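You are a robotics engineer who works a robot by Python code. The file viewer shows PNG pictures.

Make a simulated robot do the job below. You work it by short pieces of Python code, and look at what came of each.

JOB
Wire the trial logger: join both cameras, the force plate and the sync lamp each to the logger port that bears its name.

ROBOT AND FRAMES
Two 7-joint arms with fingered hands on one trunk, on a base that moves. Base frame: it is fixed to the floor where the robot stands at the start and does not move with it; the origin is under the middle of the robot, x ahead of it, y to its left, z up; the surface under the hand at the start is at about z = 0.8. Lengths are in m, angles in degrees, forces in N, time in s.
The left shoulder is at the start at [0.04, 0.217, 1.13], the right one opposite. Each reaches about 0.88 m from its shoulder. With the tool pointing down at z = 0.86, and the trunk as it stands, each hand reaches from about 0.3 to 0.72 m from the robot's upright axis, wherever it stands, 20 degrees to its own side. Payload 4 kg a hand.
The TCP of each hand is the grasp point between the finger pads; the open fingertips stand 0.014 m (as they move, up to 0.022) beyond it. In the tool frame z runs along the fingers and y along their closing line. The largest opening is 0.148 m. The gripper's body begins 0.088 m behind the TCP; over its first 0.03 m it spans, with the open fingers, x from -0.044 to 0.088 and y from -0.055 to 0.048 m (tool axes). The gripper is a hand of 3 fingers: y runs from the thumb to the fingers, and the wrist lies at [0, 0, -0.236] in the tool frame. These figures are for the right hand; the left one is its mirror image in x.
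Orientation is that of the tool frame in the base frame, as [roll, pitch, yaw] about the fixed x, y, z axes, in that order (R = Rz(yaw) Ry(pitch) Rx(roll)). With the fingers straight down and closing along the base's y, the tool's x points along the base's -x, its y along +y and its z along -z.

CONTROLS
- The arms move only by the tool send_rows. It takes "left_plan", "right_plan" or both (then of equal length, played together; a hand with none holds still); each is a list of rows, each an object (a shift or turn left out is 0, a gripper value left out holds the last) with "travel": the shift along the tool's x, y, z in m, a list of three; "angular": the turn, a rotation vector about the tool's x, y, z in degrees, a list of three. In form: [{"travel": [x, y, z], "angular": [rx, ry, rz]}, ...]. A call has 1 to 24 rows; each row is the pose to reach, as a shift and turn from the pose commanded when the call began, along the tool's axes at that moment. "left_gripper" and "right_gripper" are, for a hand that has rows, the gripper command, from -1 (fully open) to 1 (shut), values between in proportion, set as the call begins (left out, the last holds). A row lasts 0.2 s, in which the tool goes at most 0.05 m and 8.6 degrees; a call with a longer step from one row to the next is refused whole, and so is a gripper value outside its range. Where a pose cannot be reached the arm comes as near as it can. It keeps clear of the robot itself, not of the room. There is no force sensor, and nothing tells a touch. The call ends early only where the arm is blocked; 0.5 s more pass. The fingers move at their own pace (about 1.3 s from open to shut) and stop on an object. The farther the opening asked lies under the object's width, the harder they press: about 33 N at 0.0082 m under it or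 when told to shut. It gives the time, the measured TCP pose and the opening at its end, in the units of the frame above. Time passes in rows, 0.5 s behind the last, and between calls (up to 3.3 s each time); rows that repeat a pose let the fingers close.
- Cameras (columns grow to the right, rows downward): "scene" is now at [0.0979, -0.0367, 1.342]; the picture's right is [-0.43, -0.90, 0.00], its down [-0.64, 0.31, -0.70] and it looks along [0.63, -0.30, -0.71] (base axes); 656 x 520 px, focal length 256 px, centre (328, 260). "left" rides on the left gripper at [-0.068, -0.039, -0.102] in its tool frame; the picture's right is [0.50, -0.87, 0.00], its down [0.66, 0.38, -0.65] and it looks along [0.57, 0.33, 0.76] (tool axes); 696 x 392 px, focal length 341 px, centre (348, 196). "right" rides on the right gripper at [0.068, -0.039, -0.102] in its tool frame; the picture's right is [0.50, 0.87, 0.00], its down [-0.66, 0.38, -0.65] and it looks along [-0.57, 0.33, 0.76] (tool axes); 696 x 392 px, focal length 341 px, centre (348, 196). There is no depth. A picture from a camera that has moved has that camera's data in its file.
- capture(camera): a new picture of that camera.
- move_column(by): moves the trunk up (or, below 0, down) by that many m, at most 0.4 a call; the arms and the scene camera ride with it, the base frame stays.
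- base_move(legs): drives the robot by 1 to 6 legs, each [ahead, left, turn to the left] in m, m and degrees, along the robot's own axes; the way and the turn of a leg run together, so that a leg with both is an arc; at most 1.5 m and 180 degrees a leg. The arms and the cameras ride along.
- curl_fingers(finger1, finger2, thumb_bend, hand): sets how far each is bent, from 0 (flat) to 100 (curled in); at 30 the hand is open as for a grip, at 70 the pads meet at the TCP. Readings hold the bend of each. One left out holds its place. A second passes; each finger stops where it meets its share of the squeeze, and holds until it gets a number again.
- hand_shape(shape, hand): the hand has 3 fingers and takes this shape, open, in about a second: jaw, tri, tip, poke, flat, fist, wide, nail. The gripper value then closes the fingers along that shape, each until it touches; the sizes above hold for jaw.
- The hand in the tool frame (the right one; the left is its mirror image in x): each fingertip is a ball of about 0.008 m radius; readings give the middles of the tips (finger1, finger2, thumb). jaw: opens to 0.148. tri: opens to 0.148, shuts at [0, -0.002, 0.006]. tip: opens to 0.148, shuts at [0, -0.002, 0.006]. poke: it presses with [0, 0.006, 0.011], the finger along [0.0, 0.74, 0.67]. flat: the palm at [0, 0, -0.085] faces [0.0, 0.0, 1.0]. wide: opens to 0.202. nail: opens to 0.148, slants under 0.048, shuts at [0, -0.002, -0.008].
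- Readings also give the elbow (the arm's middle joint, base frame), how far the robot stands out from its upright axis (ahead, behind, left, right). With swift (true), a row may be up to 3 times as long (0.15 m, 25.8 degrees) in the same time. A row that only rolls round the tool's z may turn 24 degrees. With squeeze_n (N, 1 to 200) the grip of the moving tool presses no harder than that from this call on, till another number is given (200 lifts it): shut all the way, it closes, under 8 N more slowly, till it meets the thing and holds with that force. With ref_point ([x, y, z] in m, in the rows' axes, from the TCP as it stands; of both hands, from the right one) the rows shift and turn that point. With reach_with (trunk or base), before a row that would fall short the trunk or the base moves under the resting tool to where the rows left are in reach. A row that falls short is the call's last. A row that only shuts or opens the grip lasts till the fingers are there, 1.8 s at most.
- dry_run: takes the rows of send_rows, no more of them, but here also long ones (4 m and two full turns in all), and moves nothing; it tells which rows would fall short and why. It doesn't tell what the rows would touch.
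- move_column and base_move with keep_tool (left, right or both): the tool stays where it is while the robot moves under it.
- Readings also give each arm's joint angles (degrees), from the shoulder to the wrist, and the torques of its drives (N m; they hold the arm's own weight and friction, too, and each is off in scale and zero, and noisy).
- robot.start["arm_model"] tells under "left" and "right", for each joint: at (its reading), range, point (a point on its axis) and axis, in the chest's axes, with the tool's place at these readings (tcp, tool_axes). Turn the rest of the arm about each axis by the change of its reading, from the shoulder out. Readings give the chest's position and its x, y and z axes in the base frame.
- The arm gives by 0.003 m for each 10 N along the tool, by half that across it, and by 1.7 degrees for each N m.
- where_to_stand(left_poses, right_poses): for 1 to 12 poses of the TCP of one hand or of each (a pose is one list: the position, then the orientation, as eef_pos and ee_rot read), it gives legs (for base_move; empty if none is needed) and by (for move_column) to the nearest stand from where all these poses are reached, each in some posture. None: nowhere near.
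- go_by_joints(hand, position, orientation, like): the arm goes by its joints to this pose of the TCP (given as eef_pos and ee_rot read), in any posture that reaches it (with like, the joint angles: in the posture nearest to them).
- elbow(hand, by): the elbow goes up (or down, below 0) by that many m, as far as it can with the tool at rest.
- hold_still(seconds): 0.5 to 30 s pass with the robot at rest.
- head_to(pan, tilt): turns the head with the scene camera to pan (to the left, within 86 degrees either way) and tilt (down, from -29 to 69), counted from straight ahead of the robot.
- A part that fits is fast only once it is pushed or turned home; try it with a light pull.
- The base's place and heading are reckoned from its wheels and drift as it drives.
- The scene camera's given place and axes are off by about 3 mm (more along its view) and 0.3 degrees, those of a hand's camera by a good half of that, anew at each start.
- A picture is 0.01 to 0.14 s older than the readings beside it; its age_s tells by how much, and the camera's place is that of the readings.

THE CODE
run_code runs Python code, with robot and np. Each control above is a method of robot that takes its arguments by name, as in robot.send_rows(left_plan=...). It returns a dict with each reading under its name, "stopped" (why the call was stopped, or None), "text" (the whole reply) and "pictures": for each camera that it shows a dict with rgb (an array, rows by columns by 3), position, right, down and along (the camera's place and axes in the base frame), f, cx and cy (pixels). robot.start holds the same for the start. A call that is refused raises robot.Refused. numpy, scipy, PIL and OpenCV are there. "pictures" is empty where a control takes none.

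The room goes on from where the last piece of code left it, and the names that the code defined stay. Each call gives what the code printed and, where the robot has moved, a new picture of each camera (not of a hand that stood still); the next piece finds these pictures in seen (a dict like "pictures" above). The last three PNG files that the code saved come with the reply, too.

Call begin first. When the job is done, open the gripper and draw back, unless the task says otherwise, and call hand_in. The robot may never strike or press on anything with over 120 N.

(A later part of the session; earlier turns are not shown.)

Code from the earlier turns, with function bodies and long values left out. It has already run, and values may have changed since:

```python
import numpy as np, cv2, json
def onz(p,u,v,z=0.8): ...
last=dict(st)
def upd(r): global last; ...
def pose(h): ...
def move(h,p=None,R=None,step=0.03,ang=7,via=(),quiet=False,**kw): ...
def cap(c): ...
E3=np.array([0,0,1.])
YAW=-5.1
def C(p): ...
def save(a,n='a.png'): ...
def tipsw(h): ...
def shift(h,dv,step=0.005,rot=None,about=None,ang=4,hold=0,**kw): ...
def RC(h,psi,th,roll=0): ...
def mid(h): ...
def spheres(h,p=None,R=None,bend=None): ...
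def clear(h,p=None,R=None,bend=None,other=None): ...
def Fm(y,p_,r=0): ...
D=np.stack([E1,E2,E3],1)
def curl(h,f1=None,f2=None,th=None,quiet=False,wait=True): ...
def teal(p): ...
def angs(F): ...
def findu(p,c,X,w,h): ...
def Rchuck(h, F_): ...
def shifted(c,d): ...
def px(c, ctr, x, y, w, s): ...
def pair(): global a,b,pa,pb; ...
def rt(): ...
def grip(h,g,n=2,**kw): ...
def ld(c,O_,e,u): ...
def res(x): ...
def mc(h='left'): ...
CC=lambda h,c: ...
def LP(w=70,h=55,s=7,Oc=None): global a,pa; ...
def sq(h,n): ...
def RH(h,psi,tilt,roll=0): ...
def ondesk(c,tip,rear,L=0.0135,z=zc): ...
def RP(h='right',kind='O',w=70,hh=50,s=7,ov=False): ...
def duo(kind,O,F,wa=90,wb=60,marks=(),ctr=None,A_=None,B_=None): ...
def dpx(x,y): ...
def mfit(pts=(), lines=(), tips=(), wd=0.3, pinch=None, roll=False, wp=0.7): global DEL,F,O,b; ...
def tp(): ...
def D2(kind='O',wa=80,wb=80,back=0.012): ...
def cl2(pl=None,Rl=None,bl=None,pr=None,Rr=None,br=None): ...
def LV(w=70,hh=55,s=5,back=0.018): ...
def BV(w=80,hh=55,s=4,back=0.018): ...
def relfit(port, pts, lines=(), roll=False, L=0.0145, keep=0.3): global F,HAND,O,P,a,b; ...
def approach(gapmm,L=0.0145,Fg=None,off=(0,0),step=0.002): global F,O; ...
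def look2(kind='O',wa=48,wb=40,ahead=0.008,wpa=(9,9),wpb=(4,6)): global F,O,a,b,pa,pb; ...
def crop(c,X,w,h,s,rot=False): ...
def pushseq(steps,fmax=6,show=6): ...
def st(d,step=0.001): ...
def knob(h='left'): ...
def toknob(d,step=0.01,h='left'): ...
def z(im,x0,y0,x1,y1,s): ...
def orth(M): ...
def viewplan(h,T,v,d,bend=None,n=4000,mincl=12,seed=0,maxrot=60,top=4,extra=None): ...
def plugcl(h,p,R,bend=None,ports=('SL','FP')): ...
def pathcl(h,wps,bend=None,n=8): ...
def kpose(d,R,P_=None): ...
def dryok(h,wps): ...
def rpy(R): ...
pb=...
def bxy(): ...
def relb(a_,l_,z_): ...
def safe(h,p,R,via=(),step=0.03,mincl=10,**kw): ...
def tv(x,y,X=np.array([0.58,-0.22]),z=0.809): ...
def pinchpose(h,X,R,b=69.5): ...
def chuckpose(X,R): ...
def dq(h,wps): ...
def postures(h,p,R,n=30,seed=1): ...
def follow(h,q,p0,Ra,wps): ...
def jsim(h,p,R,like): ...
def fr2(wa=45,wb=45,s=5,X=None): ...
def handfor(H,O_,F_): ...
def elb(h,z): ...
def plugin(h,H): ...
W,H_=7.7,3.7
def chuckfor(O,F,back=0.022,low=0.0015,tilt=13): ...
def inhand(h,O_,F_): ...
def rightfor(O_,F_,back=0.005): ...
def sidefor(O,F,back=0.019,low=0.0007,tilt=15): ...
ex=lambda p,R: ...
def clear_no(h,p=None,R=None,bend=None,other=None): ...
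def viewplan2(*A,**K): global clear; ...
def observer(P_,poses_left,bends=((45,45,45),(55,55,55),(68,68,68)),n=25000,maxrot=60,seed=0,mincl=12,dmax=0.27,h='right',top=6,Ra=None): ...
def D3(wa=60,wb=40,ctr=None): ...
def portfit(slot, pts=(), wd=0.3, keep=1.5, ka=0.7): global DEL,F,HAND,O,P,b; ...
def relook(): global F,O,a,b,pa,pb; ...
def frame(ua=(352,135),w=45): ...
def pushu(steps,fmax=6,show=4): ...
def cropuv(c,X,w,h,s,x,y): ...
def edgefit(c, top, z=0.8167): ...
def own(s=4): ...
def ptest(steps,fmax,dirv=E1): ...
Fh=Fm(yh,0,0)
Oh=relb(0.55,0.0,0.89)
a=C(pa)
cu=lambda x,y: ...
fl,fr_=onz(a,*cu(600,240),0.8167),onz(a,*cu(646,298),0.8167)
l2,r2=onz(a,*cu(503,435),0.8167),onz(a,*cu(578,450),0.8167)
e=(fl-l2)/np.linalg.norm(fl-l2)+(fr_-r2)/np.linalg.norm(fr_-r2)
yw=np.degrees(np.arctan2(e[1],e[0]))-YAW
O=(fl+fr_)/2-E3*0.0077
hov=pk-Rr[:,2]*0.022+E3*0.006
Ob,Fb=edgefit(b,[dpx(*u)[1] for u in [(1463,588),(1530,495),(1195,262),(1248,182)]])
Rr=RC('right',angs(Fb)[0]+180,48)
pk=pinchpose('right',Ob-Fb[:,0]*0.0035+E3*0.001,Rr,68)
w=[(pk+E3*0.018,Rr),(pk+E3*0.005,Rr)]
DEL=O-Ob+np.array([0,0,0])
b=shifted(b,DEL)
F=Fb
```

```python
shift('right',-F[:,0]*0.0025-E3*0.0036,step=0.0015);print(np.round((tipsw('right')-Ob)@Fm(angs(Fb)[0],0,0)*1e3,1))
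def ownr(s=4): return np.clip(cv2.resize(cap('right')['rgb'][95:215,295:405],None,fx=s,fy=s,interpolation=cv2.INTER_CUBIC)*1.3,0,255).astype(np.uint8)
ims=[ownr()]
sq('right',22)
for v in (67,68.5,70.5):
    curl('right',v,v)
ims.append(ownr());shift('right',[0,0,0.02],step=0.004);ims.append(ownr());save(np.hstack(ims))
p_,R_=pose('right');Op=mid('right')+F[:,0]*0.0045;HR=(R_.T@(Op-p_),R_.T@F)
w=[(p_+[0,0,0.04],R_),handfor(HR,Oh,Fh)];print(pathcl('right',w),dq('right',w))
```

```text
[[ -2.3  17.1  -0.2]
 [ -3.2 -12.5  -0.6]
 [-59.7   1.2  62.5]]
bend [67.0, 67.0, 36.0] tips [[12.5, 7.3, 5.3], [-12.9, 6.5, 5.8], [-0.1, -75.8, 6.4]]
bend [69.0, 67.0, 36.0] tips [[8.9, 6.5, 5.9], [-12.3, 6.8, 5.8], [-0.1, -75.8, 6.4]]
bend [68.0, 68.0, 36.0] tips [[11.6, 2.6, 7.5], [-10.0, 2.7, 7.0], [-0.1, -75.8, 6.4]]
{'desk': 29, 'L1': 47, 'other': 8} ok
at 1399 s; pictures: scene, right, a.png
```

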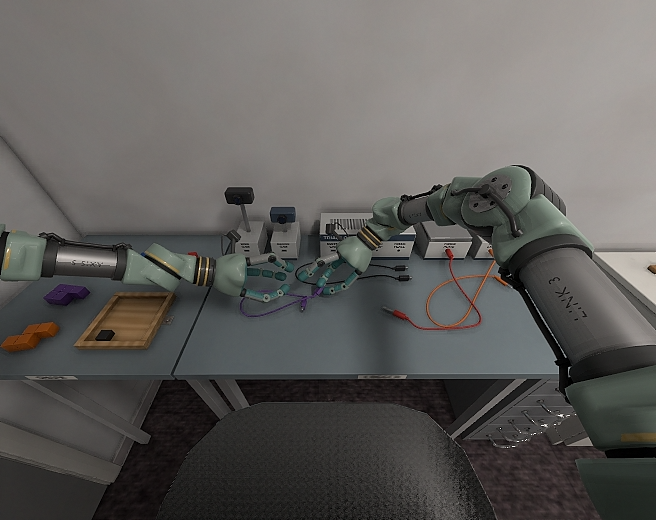

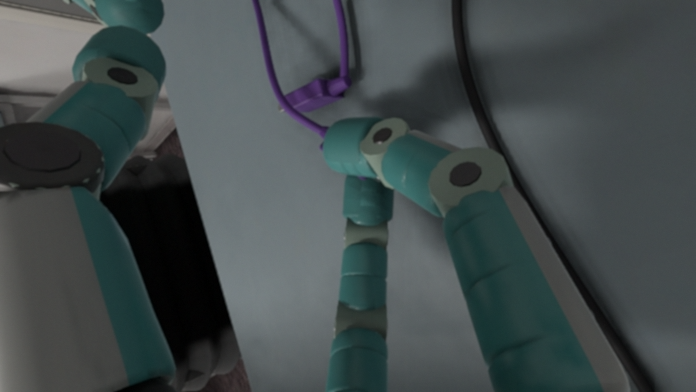

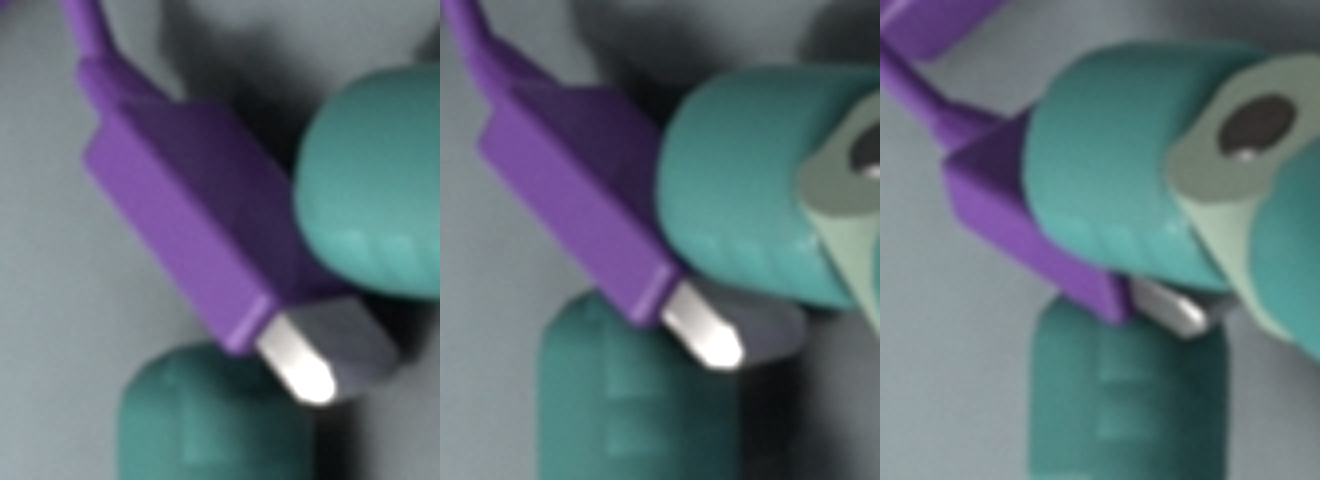

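```python
print(np.round(np.array(last['right_fingertips'])*1e3,1).tolist(),last['right_bend'])
shift('right',[0,0,-0.016],step=0.006);ims=[ownr()];print(np.round(np.array(last['right_fingertips'])*1e3,1).tolist(),last['right_bend'])
curl('right',64,64);ims.append(ownr());shift('right',-Rr[:,2]*0.02+E3*0.008,step=0.005);ims.append(ownr());save(np.hstack(ims),'b.png')
pair();D2('U',wa=70,wb=70)
```

```text
[[9.2, -3.8, 6.3], [-6.1, 7.7, 7.5], [-0.1, -75.8, 6.4]] [70.0, 69.0, 36.0]
[[4.8, -5.5, 3.7], [-4.1, 12.0, 7.8], [-0.1, -75.8, 6.4]] [73.0, 68.0, 36.0]
bend [65.0, 64.0, 36.0] tips [[18.0, 1.8, 6.1], [-13.7, 13.7, 6.8], [-0.1, -75.8, 6.4]]
at 1404 s; pictures: scene, right, b.png, a.png
```

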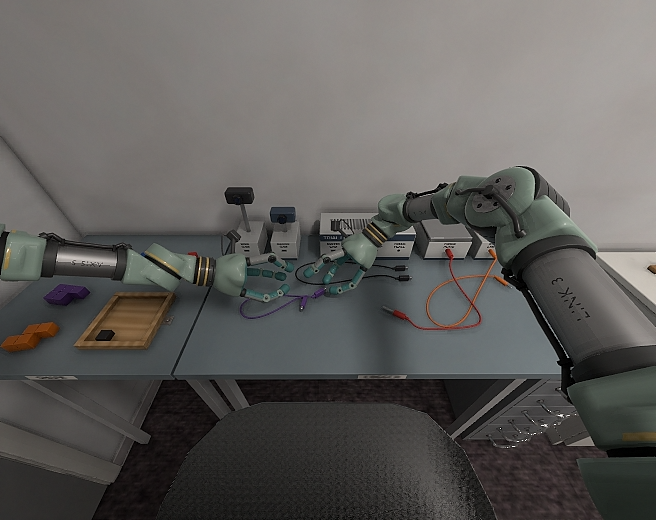

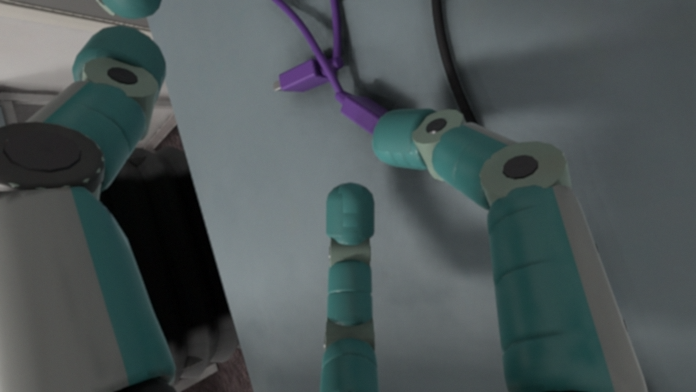

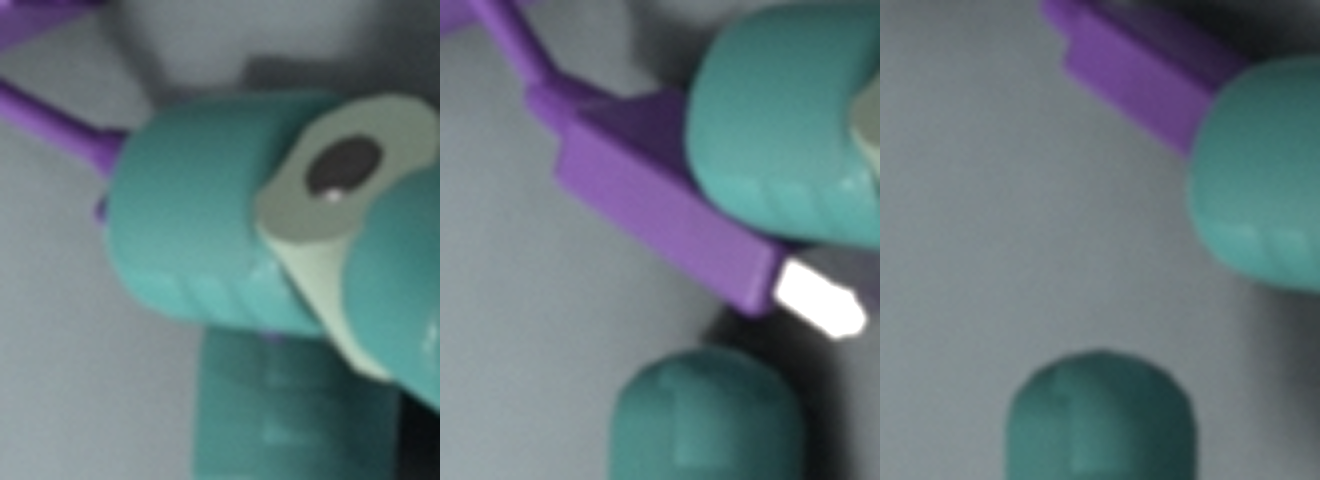

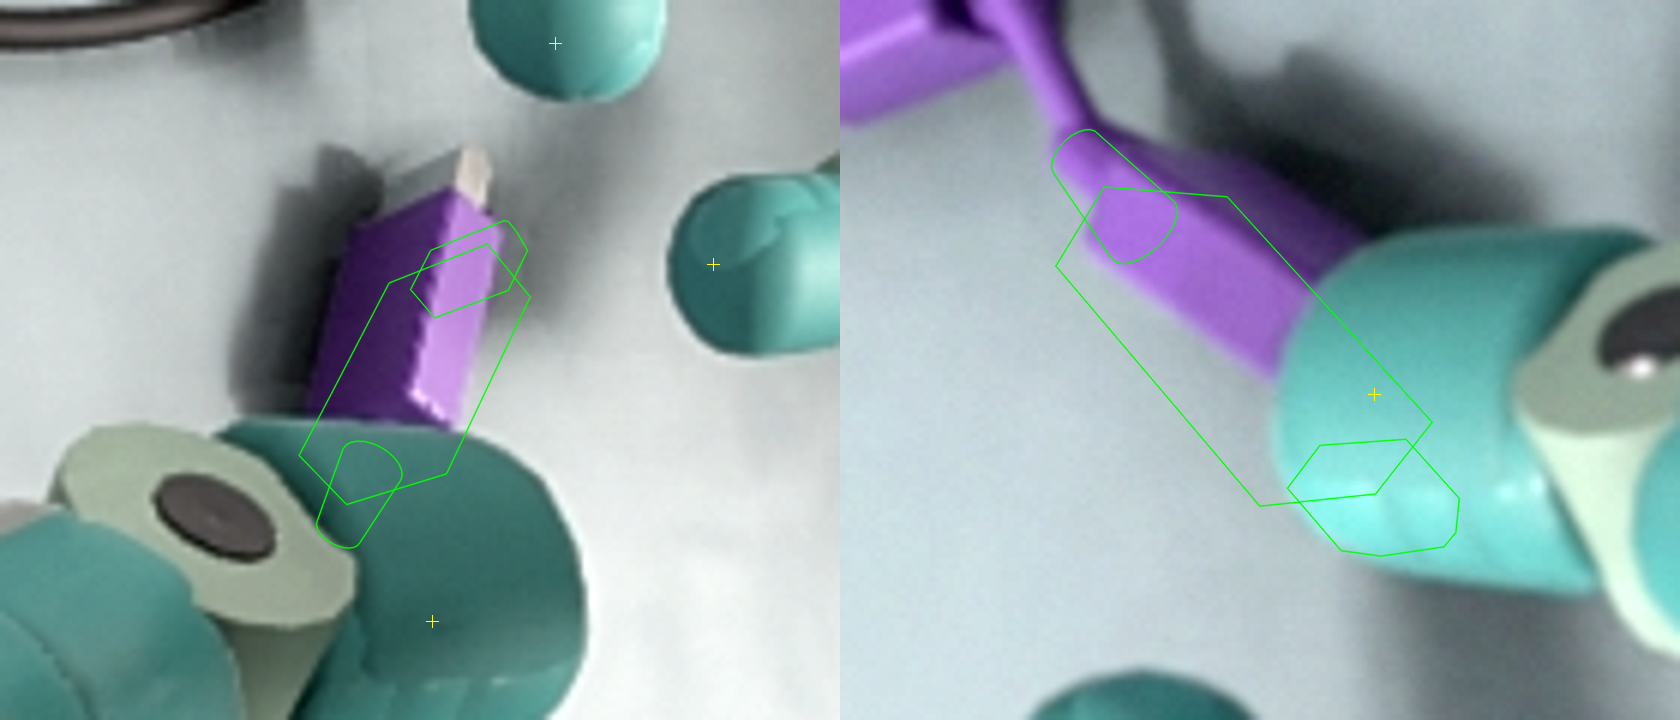

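```python
O,F=edgefit(a,[dpx(*u)[1] for u in [(452,188),(500,232),(408,390),(455,425)]]);print(O,angs(F))
Rr=RC('right',angs(F)[0]+180,48);pk=pinchpose('right',O-DEL-F[:,0]*0.005+E3*0.001,Rr,68);hov=pk-Rr[:,2]*0.022+E3*0.006
print(pathcl('right',[(hov,Rr)]),clear('right',pk,Rr),dq('right',[(hov,Rr),(pk,Rr)]))
```

```text
len 25.9 width 8.0
[ 0.5746 -0.0813  0.809 ] [-51.075  -0.    -90.   ]
{'desk': 15, 'L1': 23, 'other': 32} {'desk': -5, 'L1': 22, 'other': 32} ok
at 1404 s; pictures: scene
```

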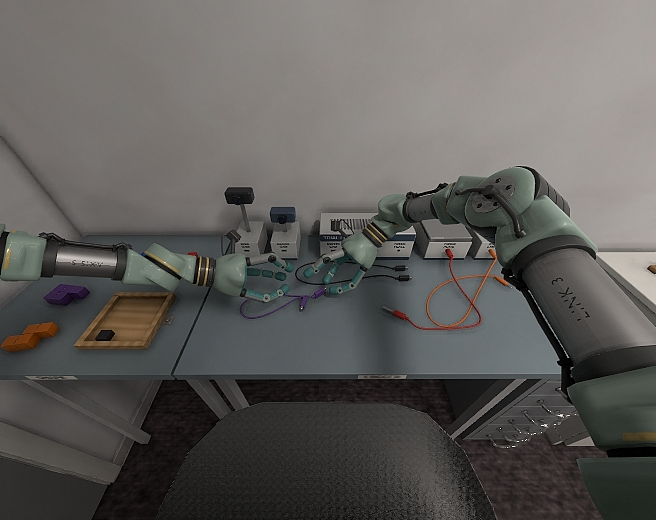

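```python
move('right',hov,Rr,step=0.006,ang=3);print(last['right_fingertips']);pair();D2('U',wa=60,wb=60)
```

```text
right at [ 0.5834 -0.095   0.8391] err mm [ 2.1 -1.   0.1] deg [-0.  -0.1 -1. ] q [84.3, -1.8, -132.4, 15.1, -146.8, -119.0, 101.7]
[[0.0158, 0.0085, 0.0063], [-0.0156, 0.0094, 0.0063], [-0.0001, -0.0758, 0.0064]]
at 1407 s; pictures: scene, right, a.png
```

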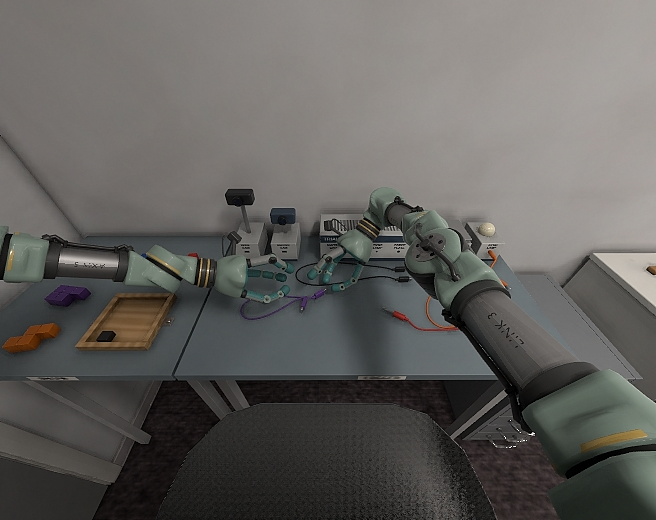

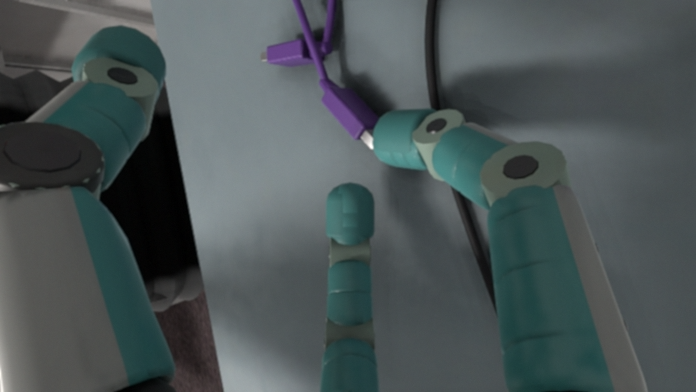

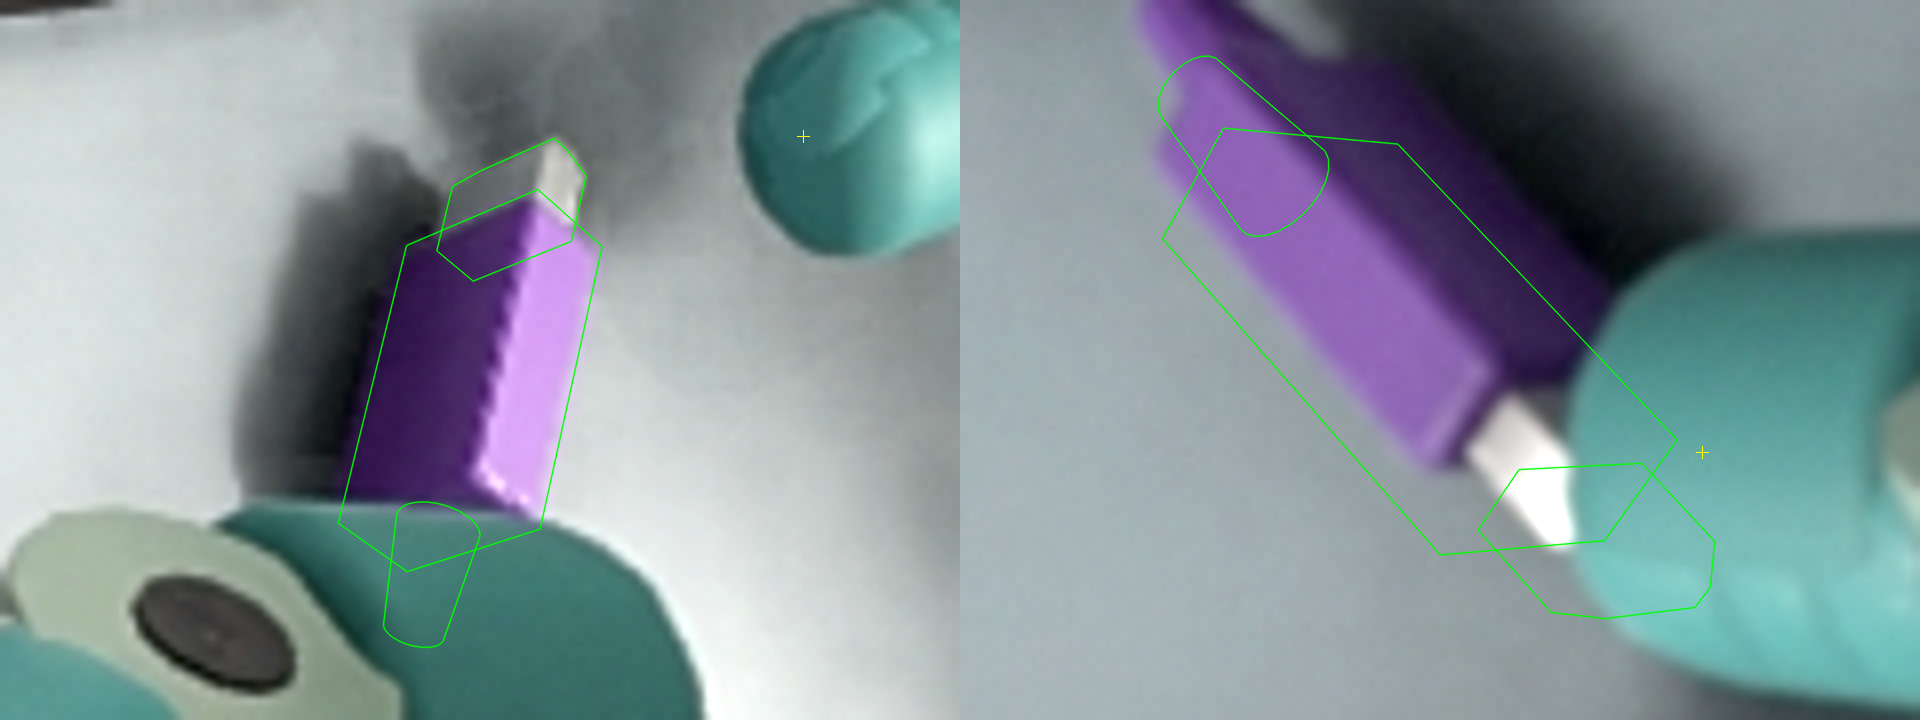

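```python
Ob,Fb=edgefit(b,[dpx(*u)[1] for u in [(1430,468),(1497,365),(1155,150),(1212,62)]]);Ob=Ob-DEL;print((Ob+DEL-O)@D*1e3,angs(Fb))
Rr=RC('right',angs(Fb)[0]+180,48);pk=pinchpose('right',Ob-Fb[:,0]*0.0055+E3*0.001,Rr,68)
curl('right',65,65,35)
w=[(pk+E3*0.018,Rr),(pk+E3*0.003,Rr)]
if dryok('right',w+[(pk,Rr)]): move('right',*w[1],via=w[:1],step=0.005)
pair();print('tips rel front',np.round((tipsw('right')-Ob)@Fm(angs(Fb)[0],0,0)*1e3,1));DEL=O-Ob;b=shifted(C(pb),DEL);F=Fb;D2('U',wa=60,wb=60)
```

```text
len 27.8 width 7.4
[-0.1913  4.6146  0.    ] [-51.2525   0.     -90.    ]
bend [65.0, 65.0, 36.0] tips [[15.6, 8.2, 6.1], [-15.3, 8.7, 6.1], [-0.1, -75.8, 6.4]]
right at [ 0.571  -0.0753  0.8203] err mm [-1.1  0.1 -1. ] deg [0.1 0.3 0.3] q [86.9, -1.0, -138.6, 26.1, -146.9, -107.7, 95.0]
tips rel front [[ -4.8  14.6   1.1]
 [ -4.3 -16.3   0.8]
 [-61.1  -1.3  63.3]]
at 1412 s; pictures: scene, right, a.png
```

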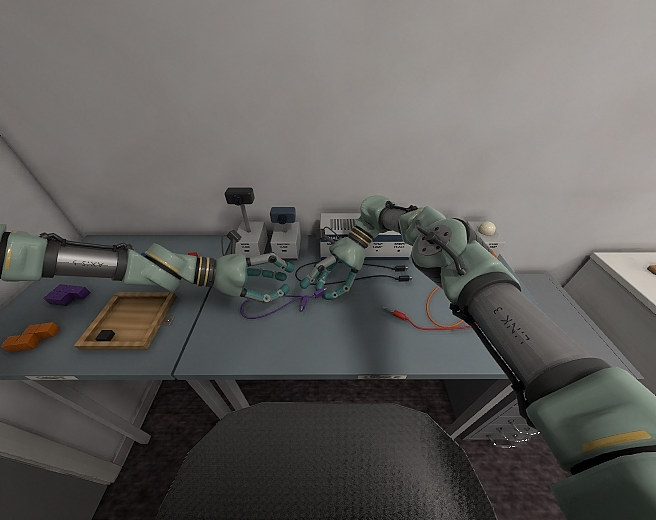

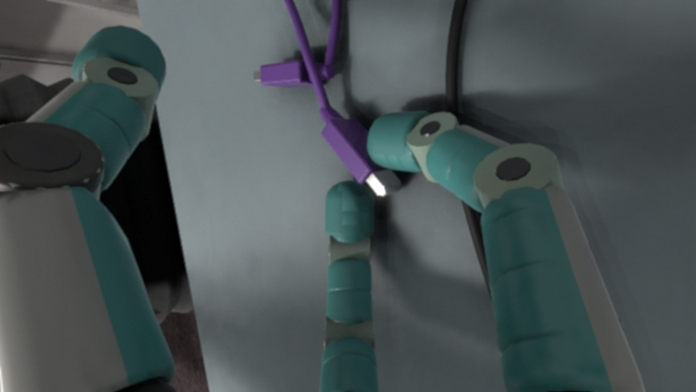

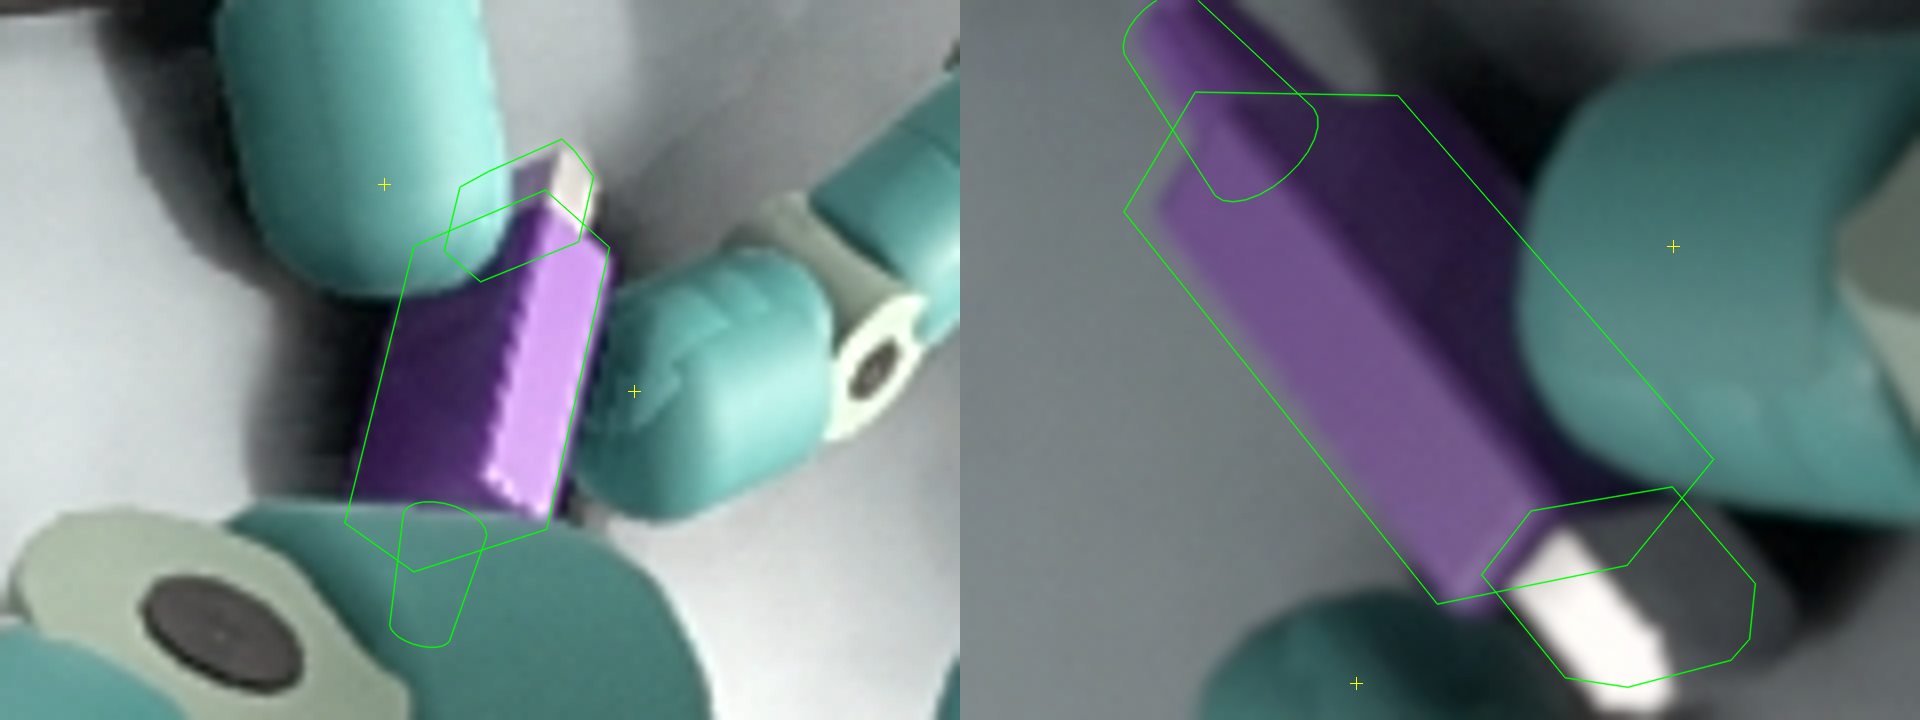

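```python
Fy=Fm(angs(F)[0],0,0)
shift('right',Fy[:,0]*0.002+Fy[:,1]*0.0015-E3*0.001,step=0.0015)
ims=[ownr()]
sq('right',14)
for v in (67,68.3,69.5):
    curl('right',v,v)
ims.append(ownr());shift('right',[0,0,0.012],step=0.004);ims.append(ownr());print(np.round(np.array(last['right_fingertips'])*1e3,1).tolist())
upd(robot.hold_still(seconds=3));ims.append(ownr());print(np.round(np.array(last['right_fingertips'])*1e3,1).tolist());save(np.hstack(ims))
p_,R_=pose('right');Op=mid('right')+F[:,0]*0.0055;HR=(R_.T@(Op-p_),R_.T@F)
w=[(p_+[0,0,0.03],R_),handfor(HR,Oh+[0,-0.01,0],Fm(-65,0,-60)),handfor(HR,Oh,Fh)];print(pathcl('right',w),dq('right',w))
```

```text
bend [67.0, 67.0, 36.0] tips [[12.0, 7.5, 5.9], [-12.1, 7.7, 5.8], [0.0, -77.2, 6.5]]
bend [68.0, 68.0, 36.0] tips [[10.2, 6.5, 5.6], [-10.0, 5.3, 5.7], [0.0, -77.2, 6.5]]
bend [67.0, 68.0, 36.0] tips [[11.0, 4.5, 7.9], [-10.4, 5.1, 6.8], [0.0, -77.2, 6.5]]
[[11.0, 4.5, 7.9], [-10.4, 5.1, 6.8], [0.0, -77.2, 6.5]]
[[11.0, 4.5, 7.9], [-10.4, 5.1, 6.8], [0.0, -77.2, 6.5]]
{'desk': 17, 'L1': 31, 'other': 14} ok
at 1423 s; pictures: scene, right, a.png
```

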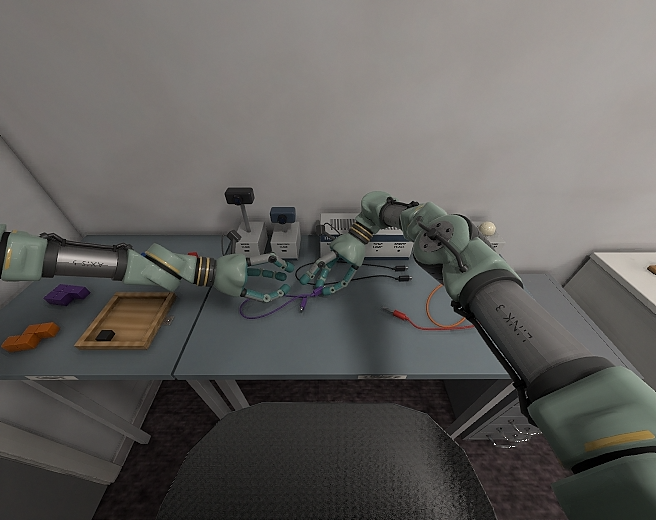

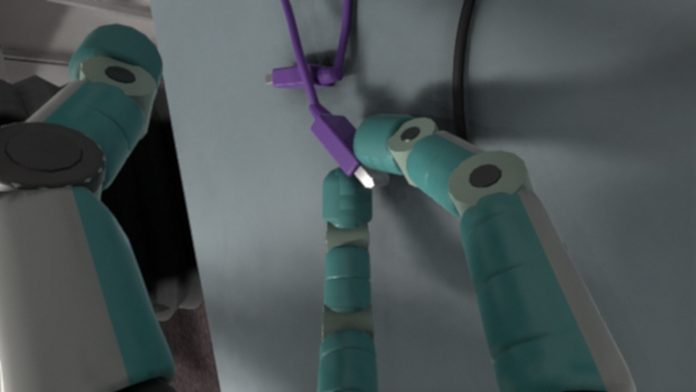

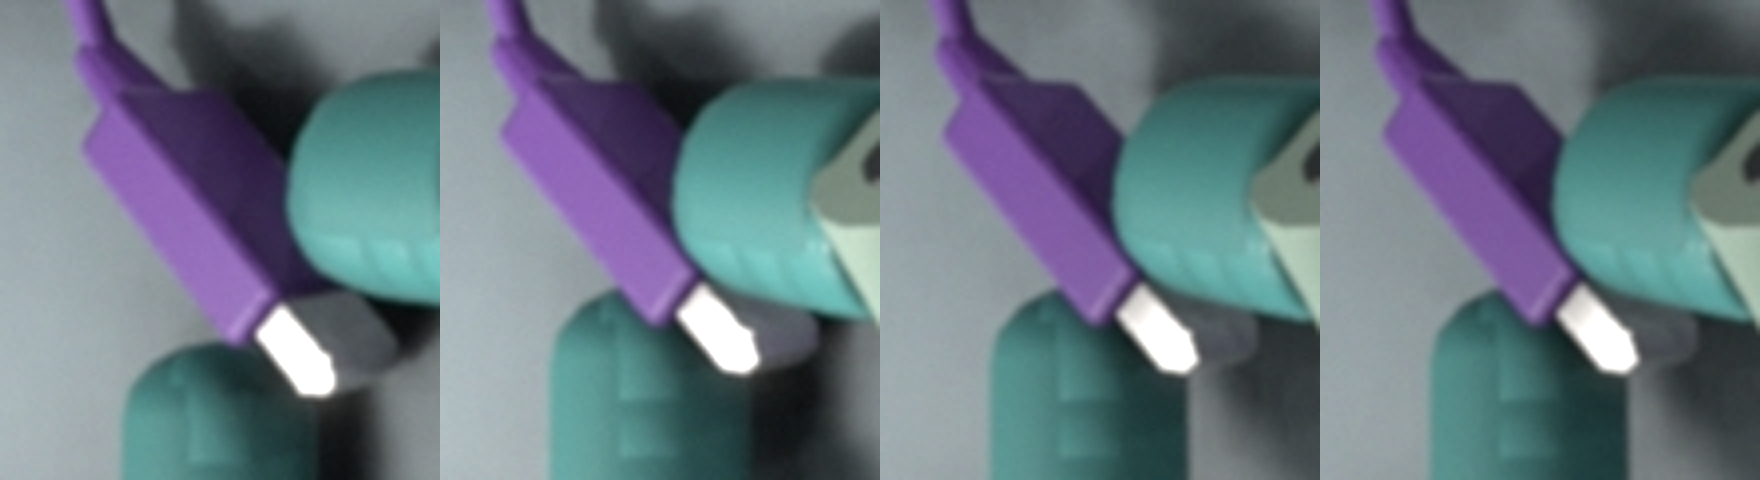

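```python
curl('left',60,60,55);shift('left',-Fh[:,0]*0.02+E3*0.03,step=0.01)
move('right',*w[2],via=w[:2],step=0.012,ang=4);print(last['right_elbow'],last['right_fingertips'])
O,F=plugin('right',HR)
pl,Rl=sidefor(O,F);print(cl2(pl,Rl),cl2(pl,Rl,(66,66,55)))
w=[(pl-F[:,0]*0.05+E3*0.04,Rl),(pl-F[:,0]*0.03+E3*0.01,Rl),(pl-F[:,0]*0.012,Rl)];print(pathcl('left',w))
if min(pathcl('left',w).values())>1 and dryok('left',w): move('left',*w[2],via=w[:2],step=0.008,ang=3)
pair();tp();D2('U',wa=80,wb=80)
```

```text
bend [60.0, 60.0, 55.0] tips [[-22.6, 12.7, 5.8], [23.6, 12.5, 6.0], [0.0, -36.4, 5.7]]
right at [ 0.553  -0.0872  0.8928] err mm [-2.7  0.1  3.1] deg [ 0.2 -0.2 -0.3] q [54.6, 42.0, -79.4, 103.4, -151.0, -10.2, -53.2]
[0.2549, -0.5027, 0.9434] [[0.011, 0.0045, 0.0079], [-0.0104, 0.0051, 0.0068], [0.0, -0.0772, 0.0065]]
(np.float64(-4.8), 16, 35) (np.float64(-0.2), 15, 35)
{'desk': 73, 'WChead': 109, 'other': -2, 'MChead': 101}
right tips [[-6.4, -0.1, 10.6], [-5.1, -0.4, -10.8], [-60.0, -61.8, -0.5]] 
left tips [[-124.5, 32.0, 16.2], [-124.1, -14.2, 16.4], [-104.4, 9.6, 61.0]]
at 1435 s; pictures: scene, right, left, a.png
```

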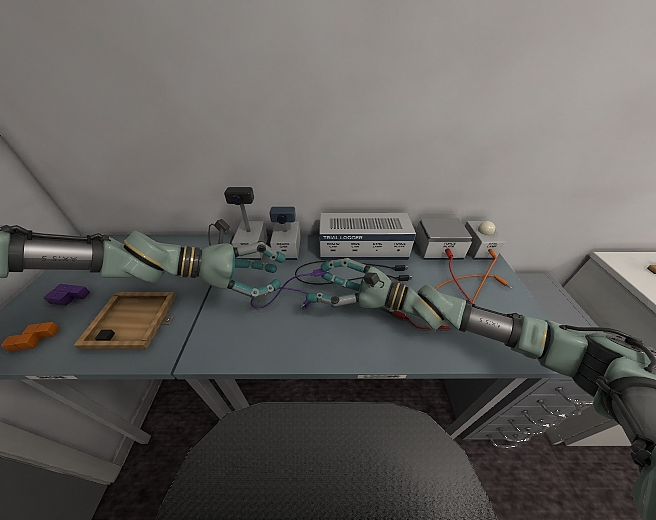

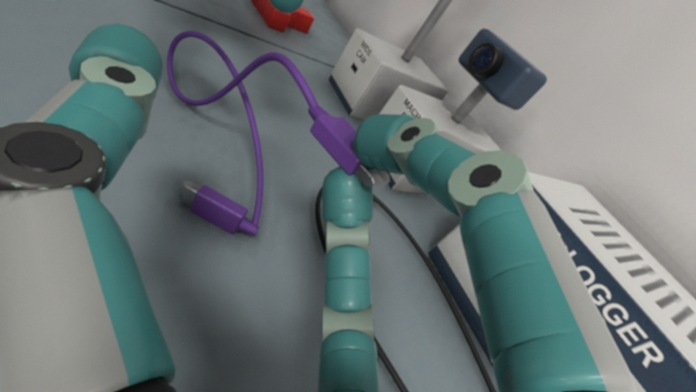

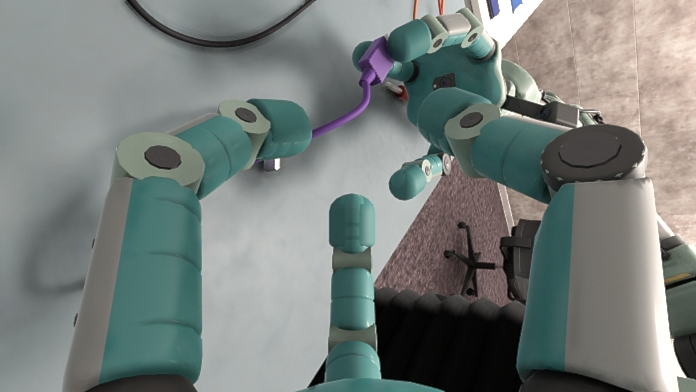

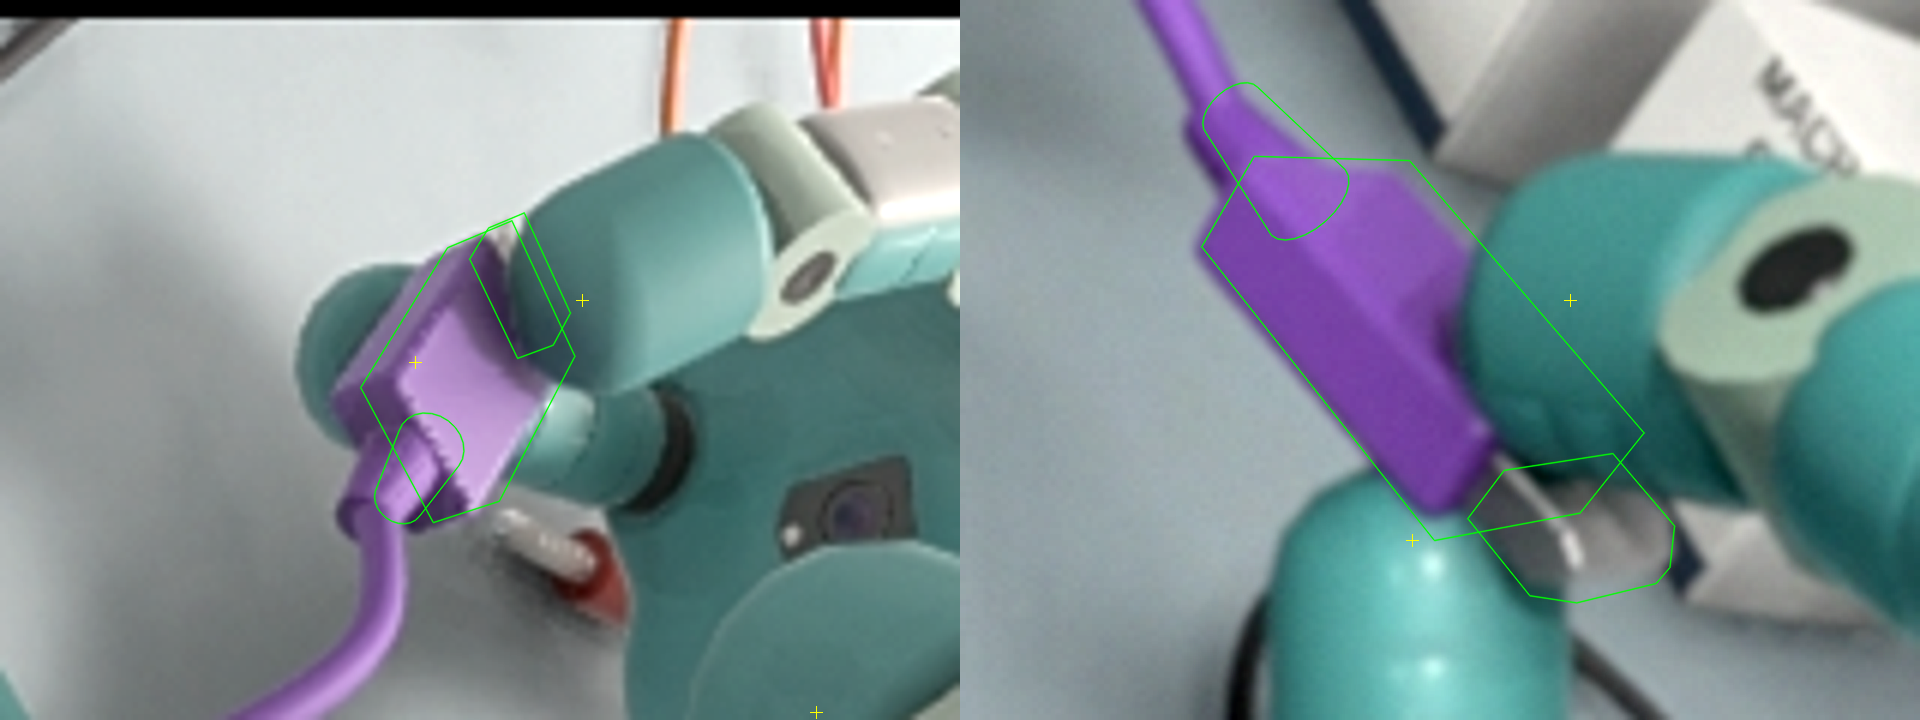

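```python
curl('right',th=20);upd(robot.hold_still(seconds=2))
mfit(pts=[(396,378,(-27.7,W,H_)),(472,512,(-27.7,-W,H_)),(333,405,(-27.7,W,-H_)),(482,235,(-.3,W,H_)),(425,262,(-.3,W,-H_),0.5),(358,518,(-38,0,0),0.5),
 (1197,250,(-27.7,-W,-H_)),(1437,515,(-.3,-W,-H_)),(1492,440,(-.3,-W,H_)),(1395,172,(-27.7,W,H_)),(1578,568,(9.5,-5.5,0),0.5)],roll=True,wd=0.3)
pl,Rl=sidefor(O,F);print(cl2(pl,Rl),cl2(pl,Rl,(66,66,55)))
w=[(pl-F[:,0]*0.05+E3*0.04,Rl),(pl-F[:,0]*0.03+E3*0.01,Rl),(pl-F[:,0]*0.004,Rl)];print(pathcl('left',w))
if min(pathcl('left',w).values())>-1 and dryok('left',w): move('left',*w[2],via=w[:2],step=0.008,ang=3)
pair();tp();D2('U',wa=80,wb=80)
```

```text
bend [68.0, 67.0, 33.0] tips [[9.9, 6.0, 6.6], [-11.1, 6.6, 7.6], [0.5, -89.9, 0.8]]
d [-1.4  0.3 -0. ] dO [ 0.4  2.8 -1.2] ypr [-71.5   1.9  -1.7] res [-0.4  0.4 -0.6 -0.1  0.2 -0.1  0.4 -0.2  0.2 -0.2  0.6  0.1  0.8 -0.3 -0.3  0.5  0.2 -0.7 -0.7 -0.1 -0.1  1. ]
right tips [[-2.0, -2.5, 10.7], [-3.0, -0.7, -10.3], [-63.2, -76.5, 0.8]] 
left tips [[-120.7, 31.9, 22.8], [-121.0, -14.3, 21.5], [-99.3, 7.7, 66.1]]
(np.float64(0.4), 16, 35) (np.float64(1.9), 23, 11)
{'desk': 69, 'WChead': 108, 'other': -1, 'MChead': 98}
right tips [[-2.0, -2.5, 10.7], [-2.9, -0.7, -10.3], [-63.4, -76.3, 0.7]] 
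left tips [[-120.7, 31.9, 22.8], [-121.0, -14.3, 21.5], [-99.3, 7.7, 66.1]]
at 1441 s; pictures: scene, right, a.png
```

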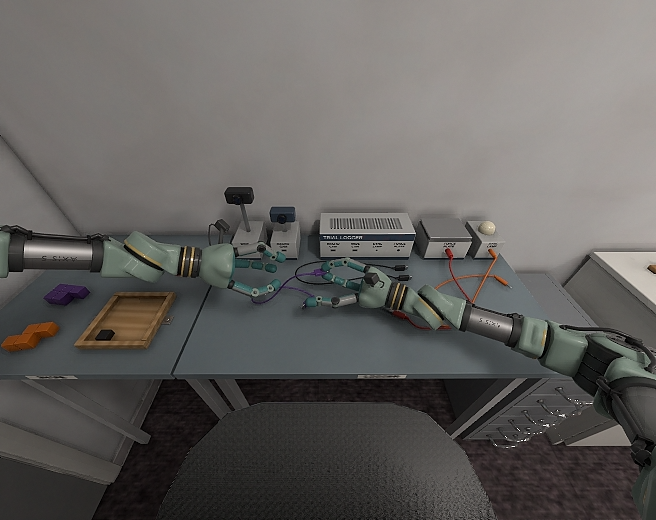

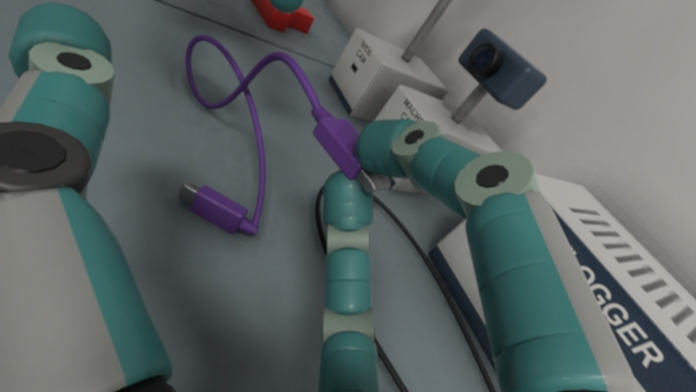

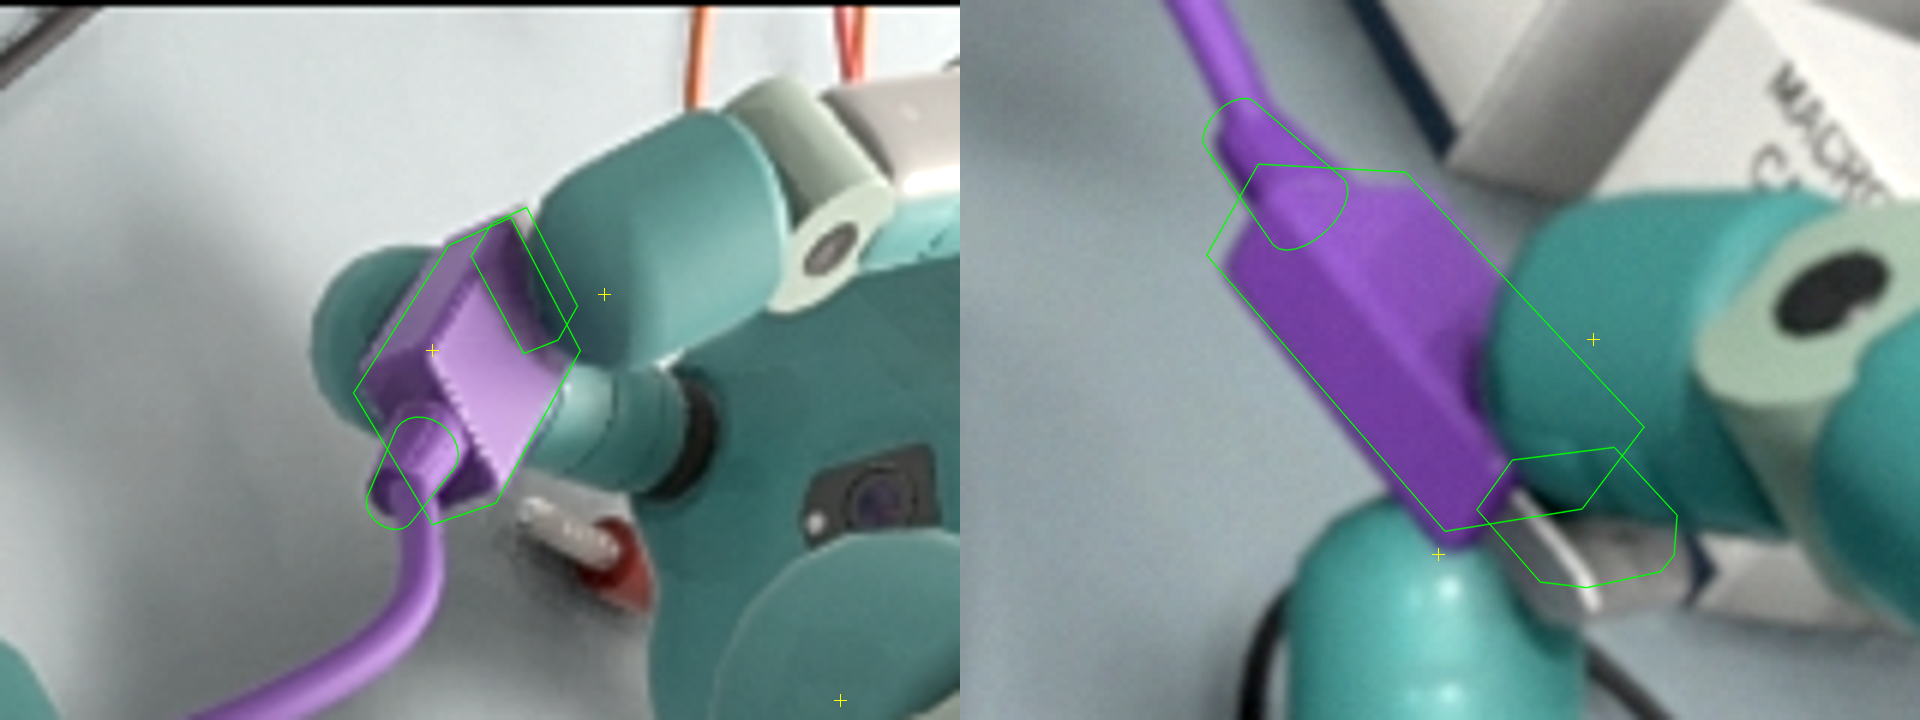

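```python
_spheres=spheres
def spheres(h,p=None,R=None,bend=None):
    if bend is None:
        bend=list(last[h+'_bend']);T_=np.array(last[h+'_fingertips'])
        for i in range(3):
            r_=np.hypot(T_[i,0],T_[i,1])
            if r_>0.083: bend[i]=float(np.interp(-r_,[-0.112,-0.0823],[0,30]))
    return _spheres(h,p,R,bend)
curl('right',69.5,69.5)
print(cl2(pl,Rl),pathcl('left',w))
if min(pathcl('left',w).values())>0 and dryok('left',w): move('left',*w[2],via=w[:2],step=0.008,ang=3)
pair();tp();D2('U',wa=80,wb=80)
```

```text
bend [68.0, 69.0, 30.0] tips [[11.4, 4.2, 6.9], [-10.7, 4.7, 6.3], [0.3, -97.6, -2.3]]
(np.float64(6.0), 23, 23) {'desk': 69, 'WChead': 108, 'other': 9, 'MChead': 98}
left at [ 0.5562 -0.0611  0.9007] err mm [-0.1  0.4 -0.1] deg [0.5 0.  0.2] q [82.8, 45.3, -108.5, 103.7, 22.6, 14.8, -132.9]
right tips [[-3.1, -3.7, 12.2], [-3.0, -3.1, -9.9], [-66.0, -84.2, 0.4]] 
left tips [[-25.3, 23.4, -5.8], [-24.2, -23.7, -4.0], [-11.6, -0.2, 43.2]]
at 1447 s; pictures: scene, right, left, a.png
```

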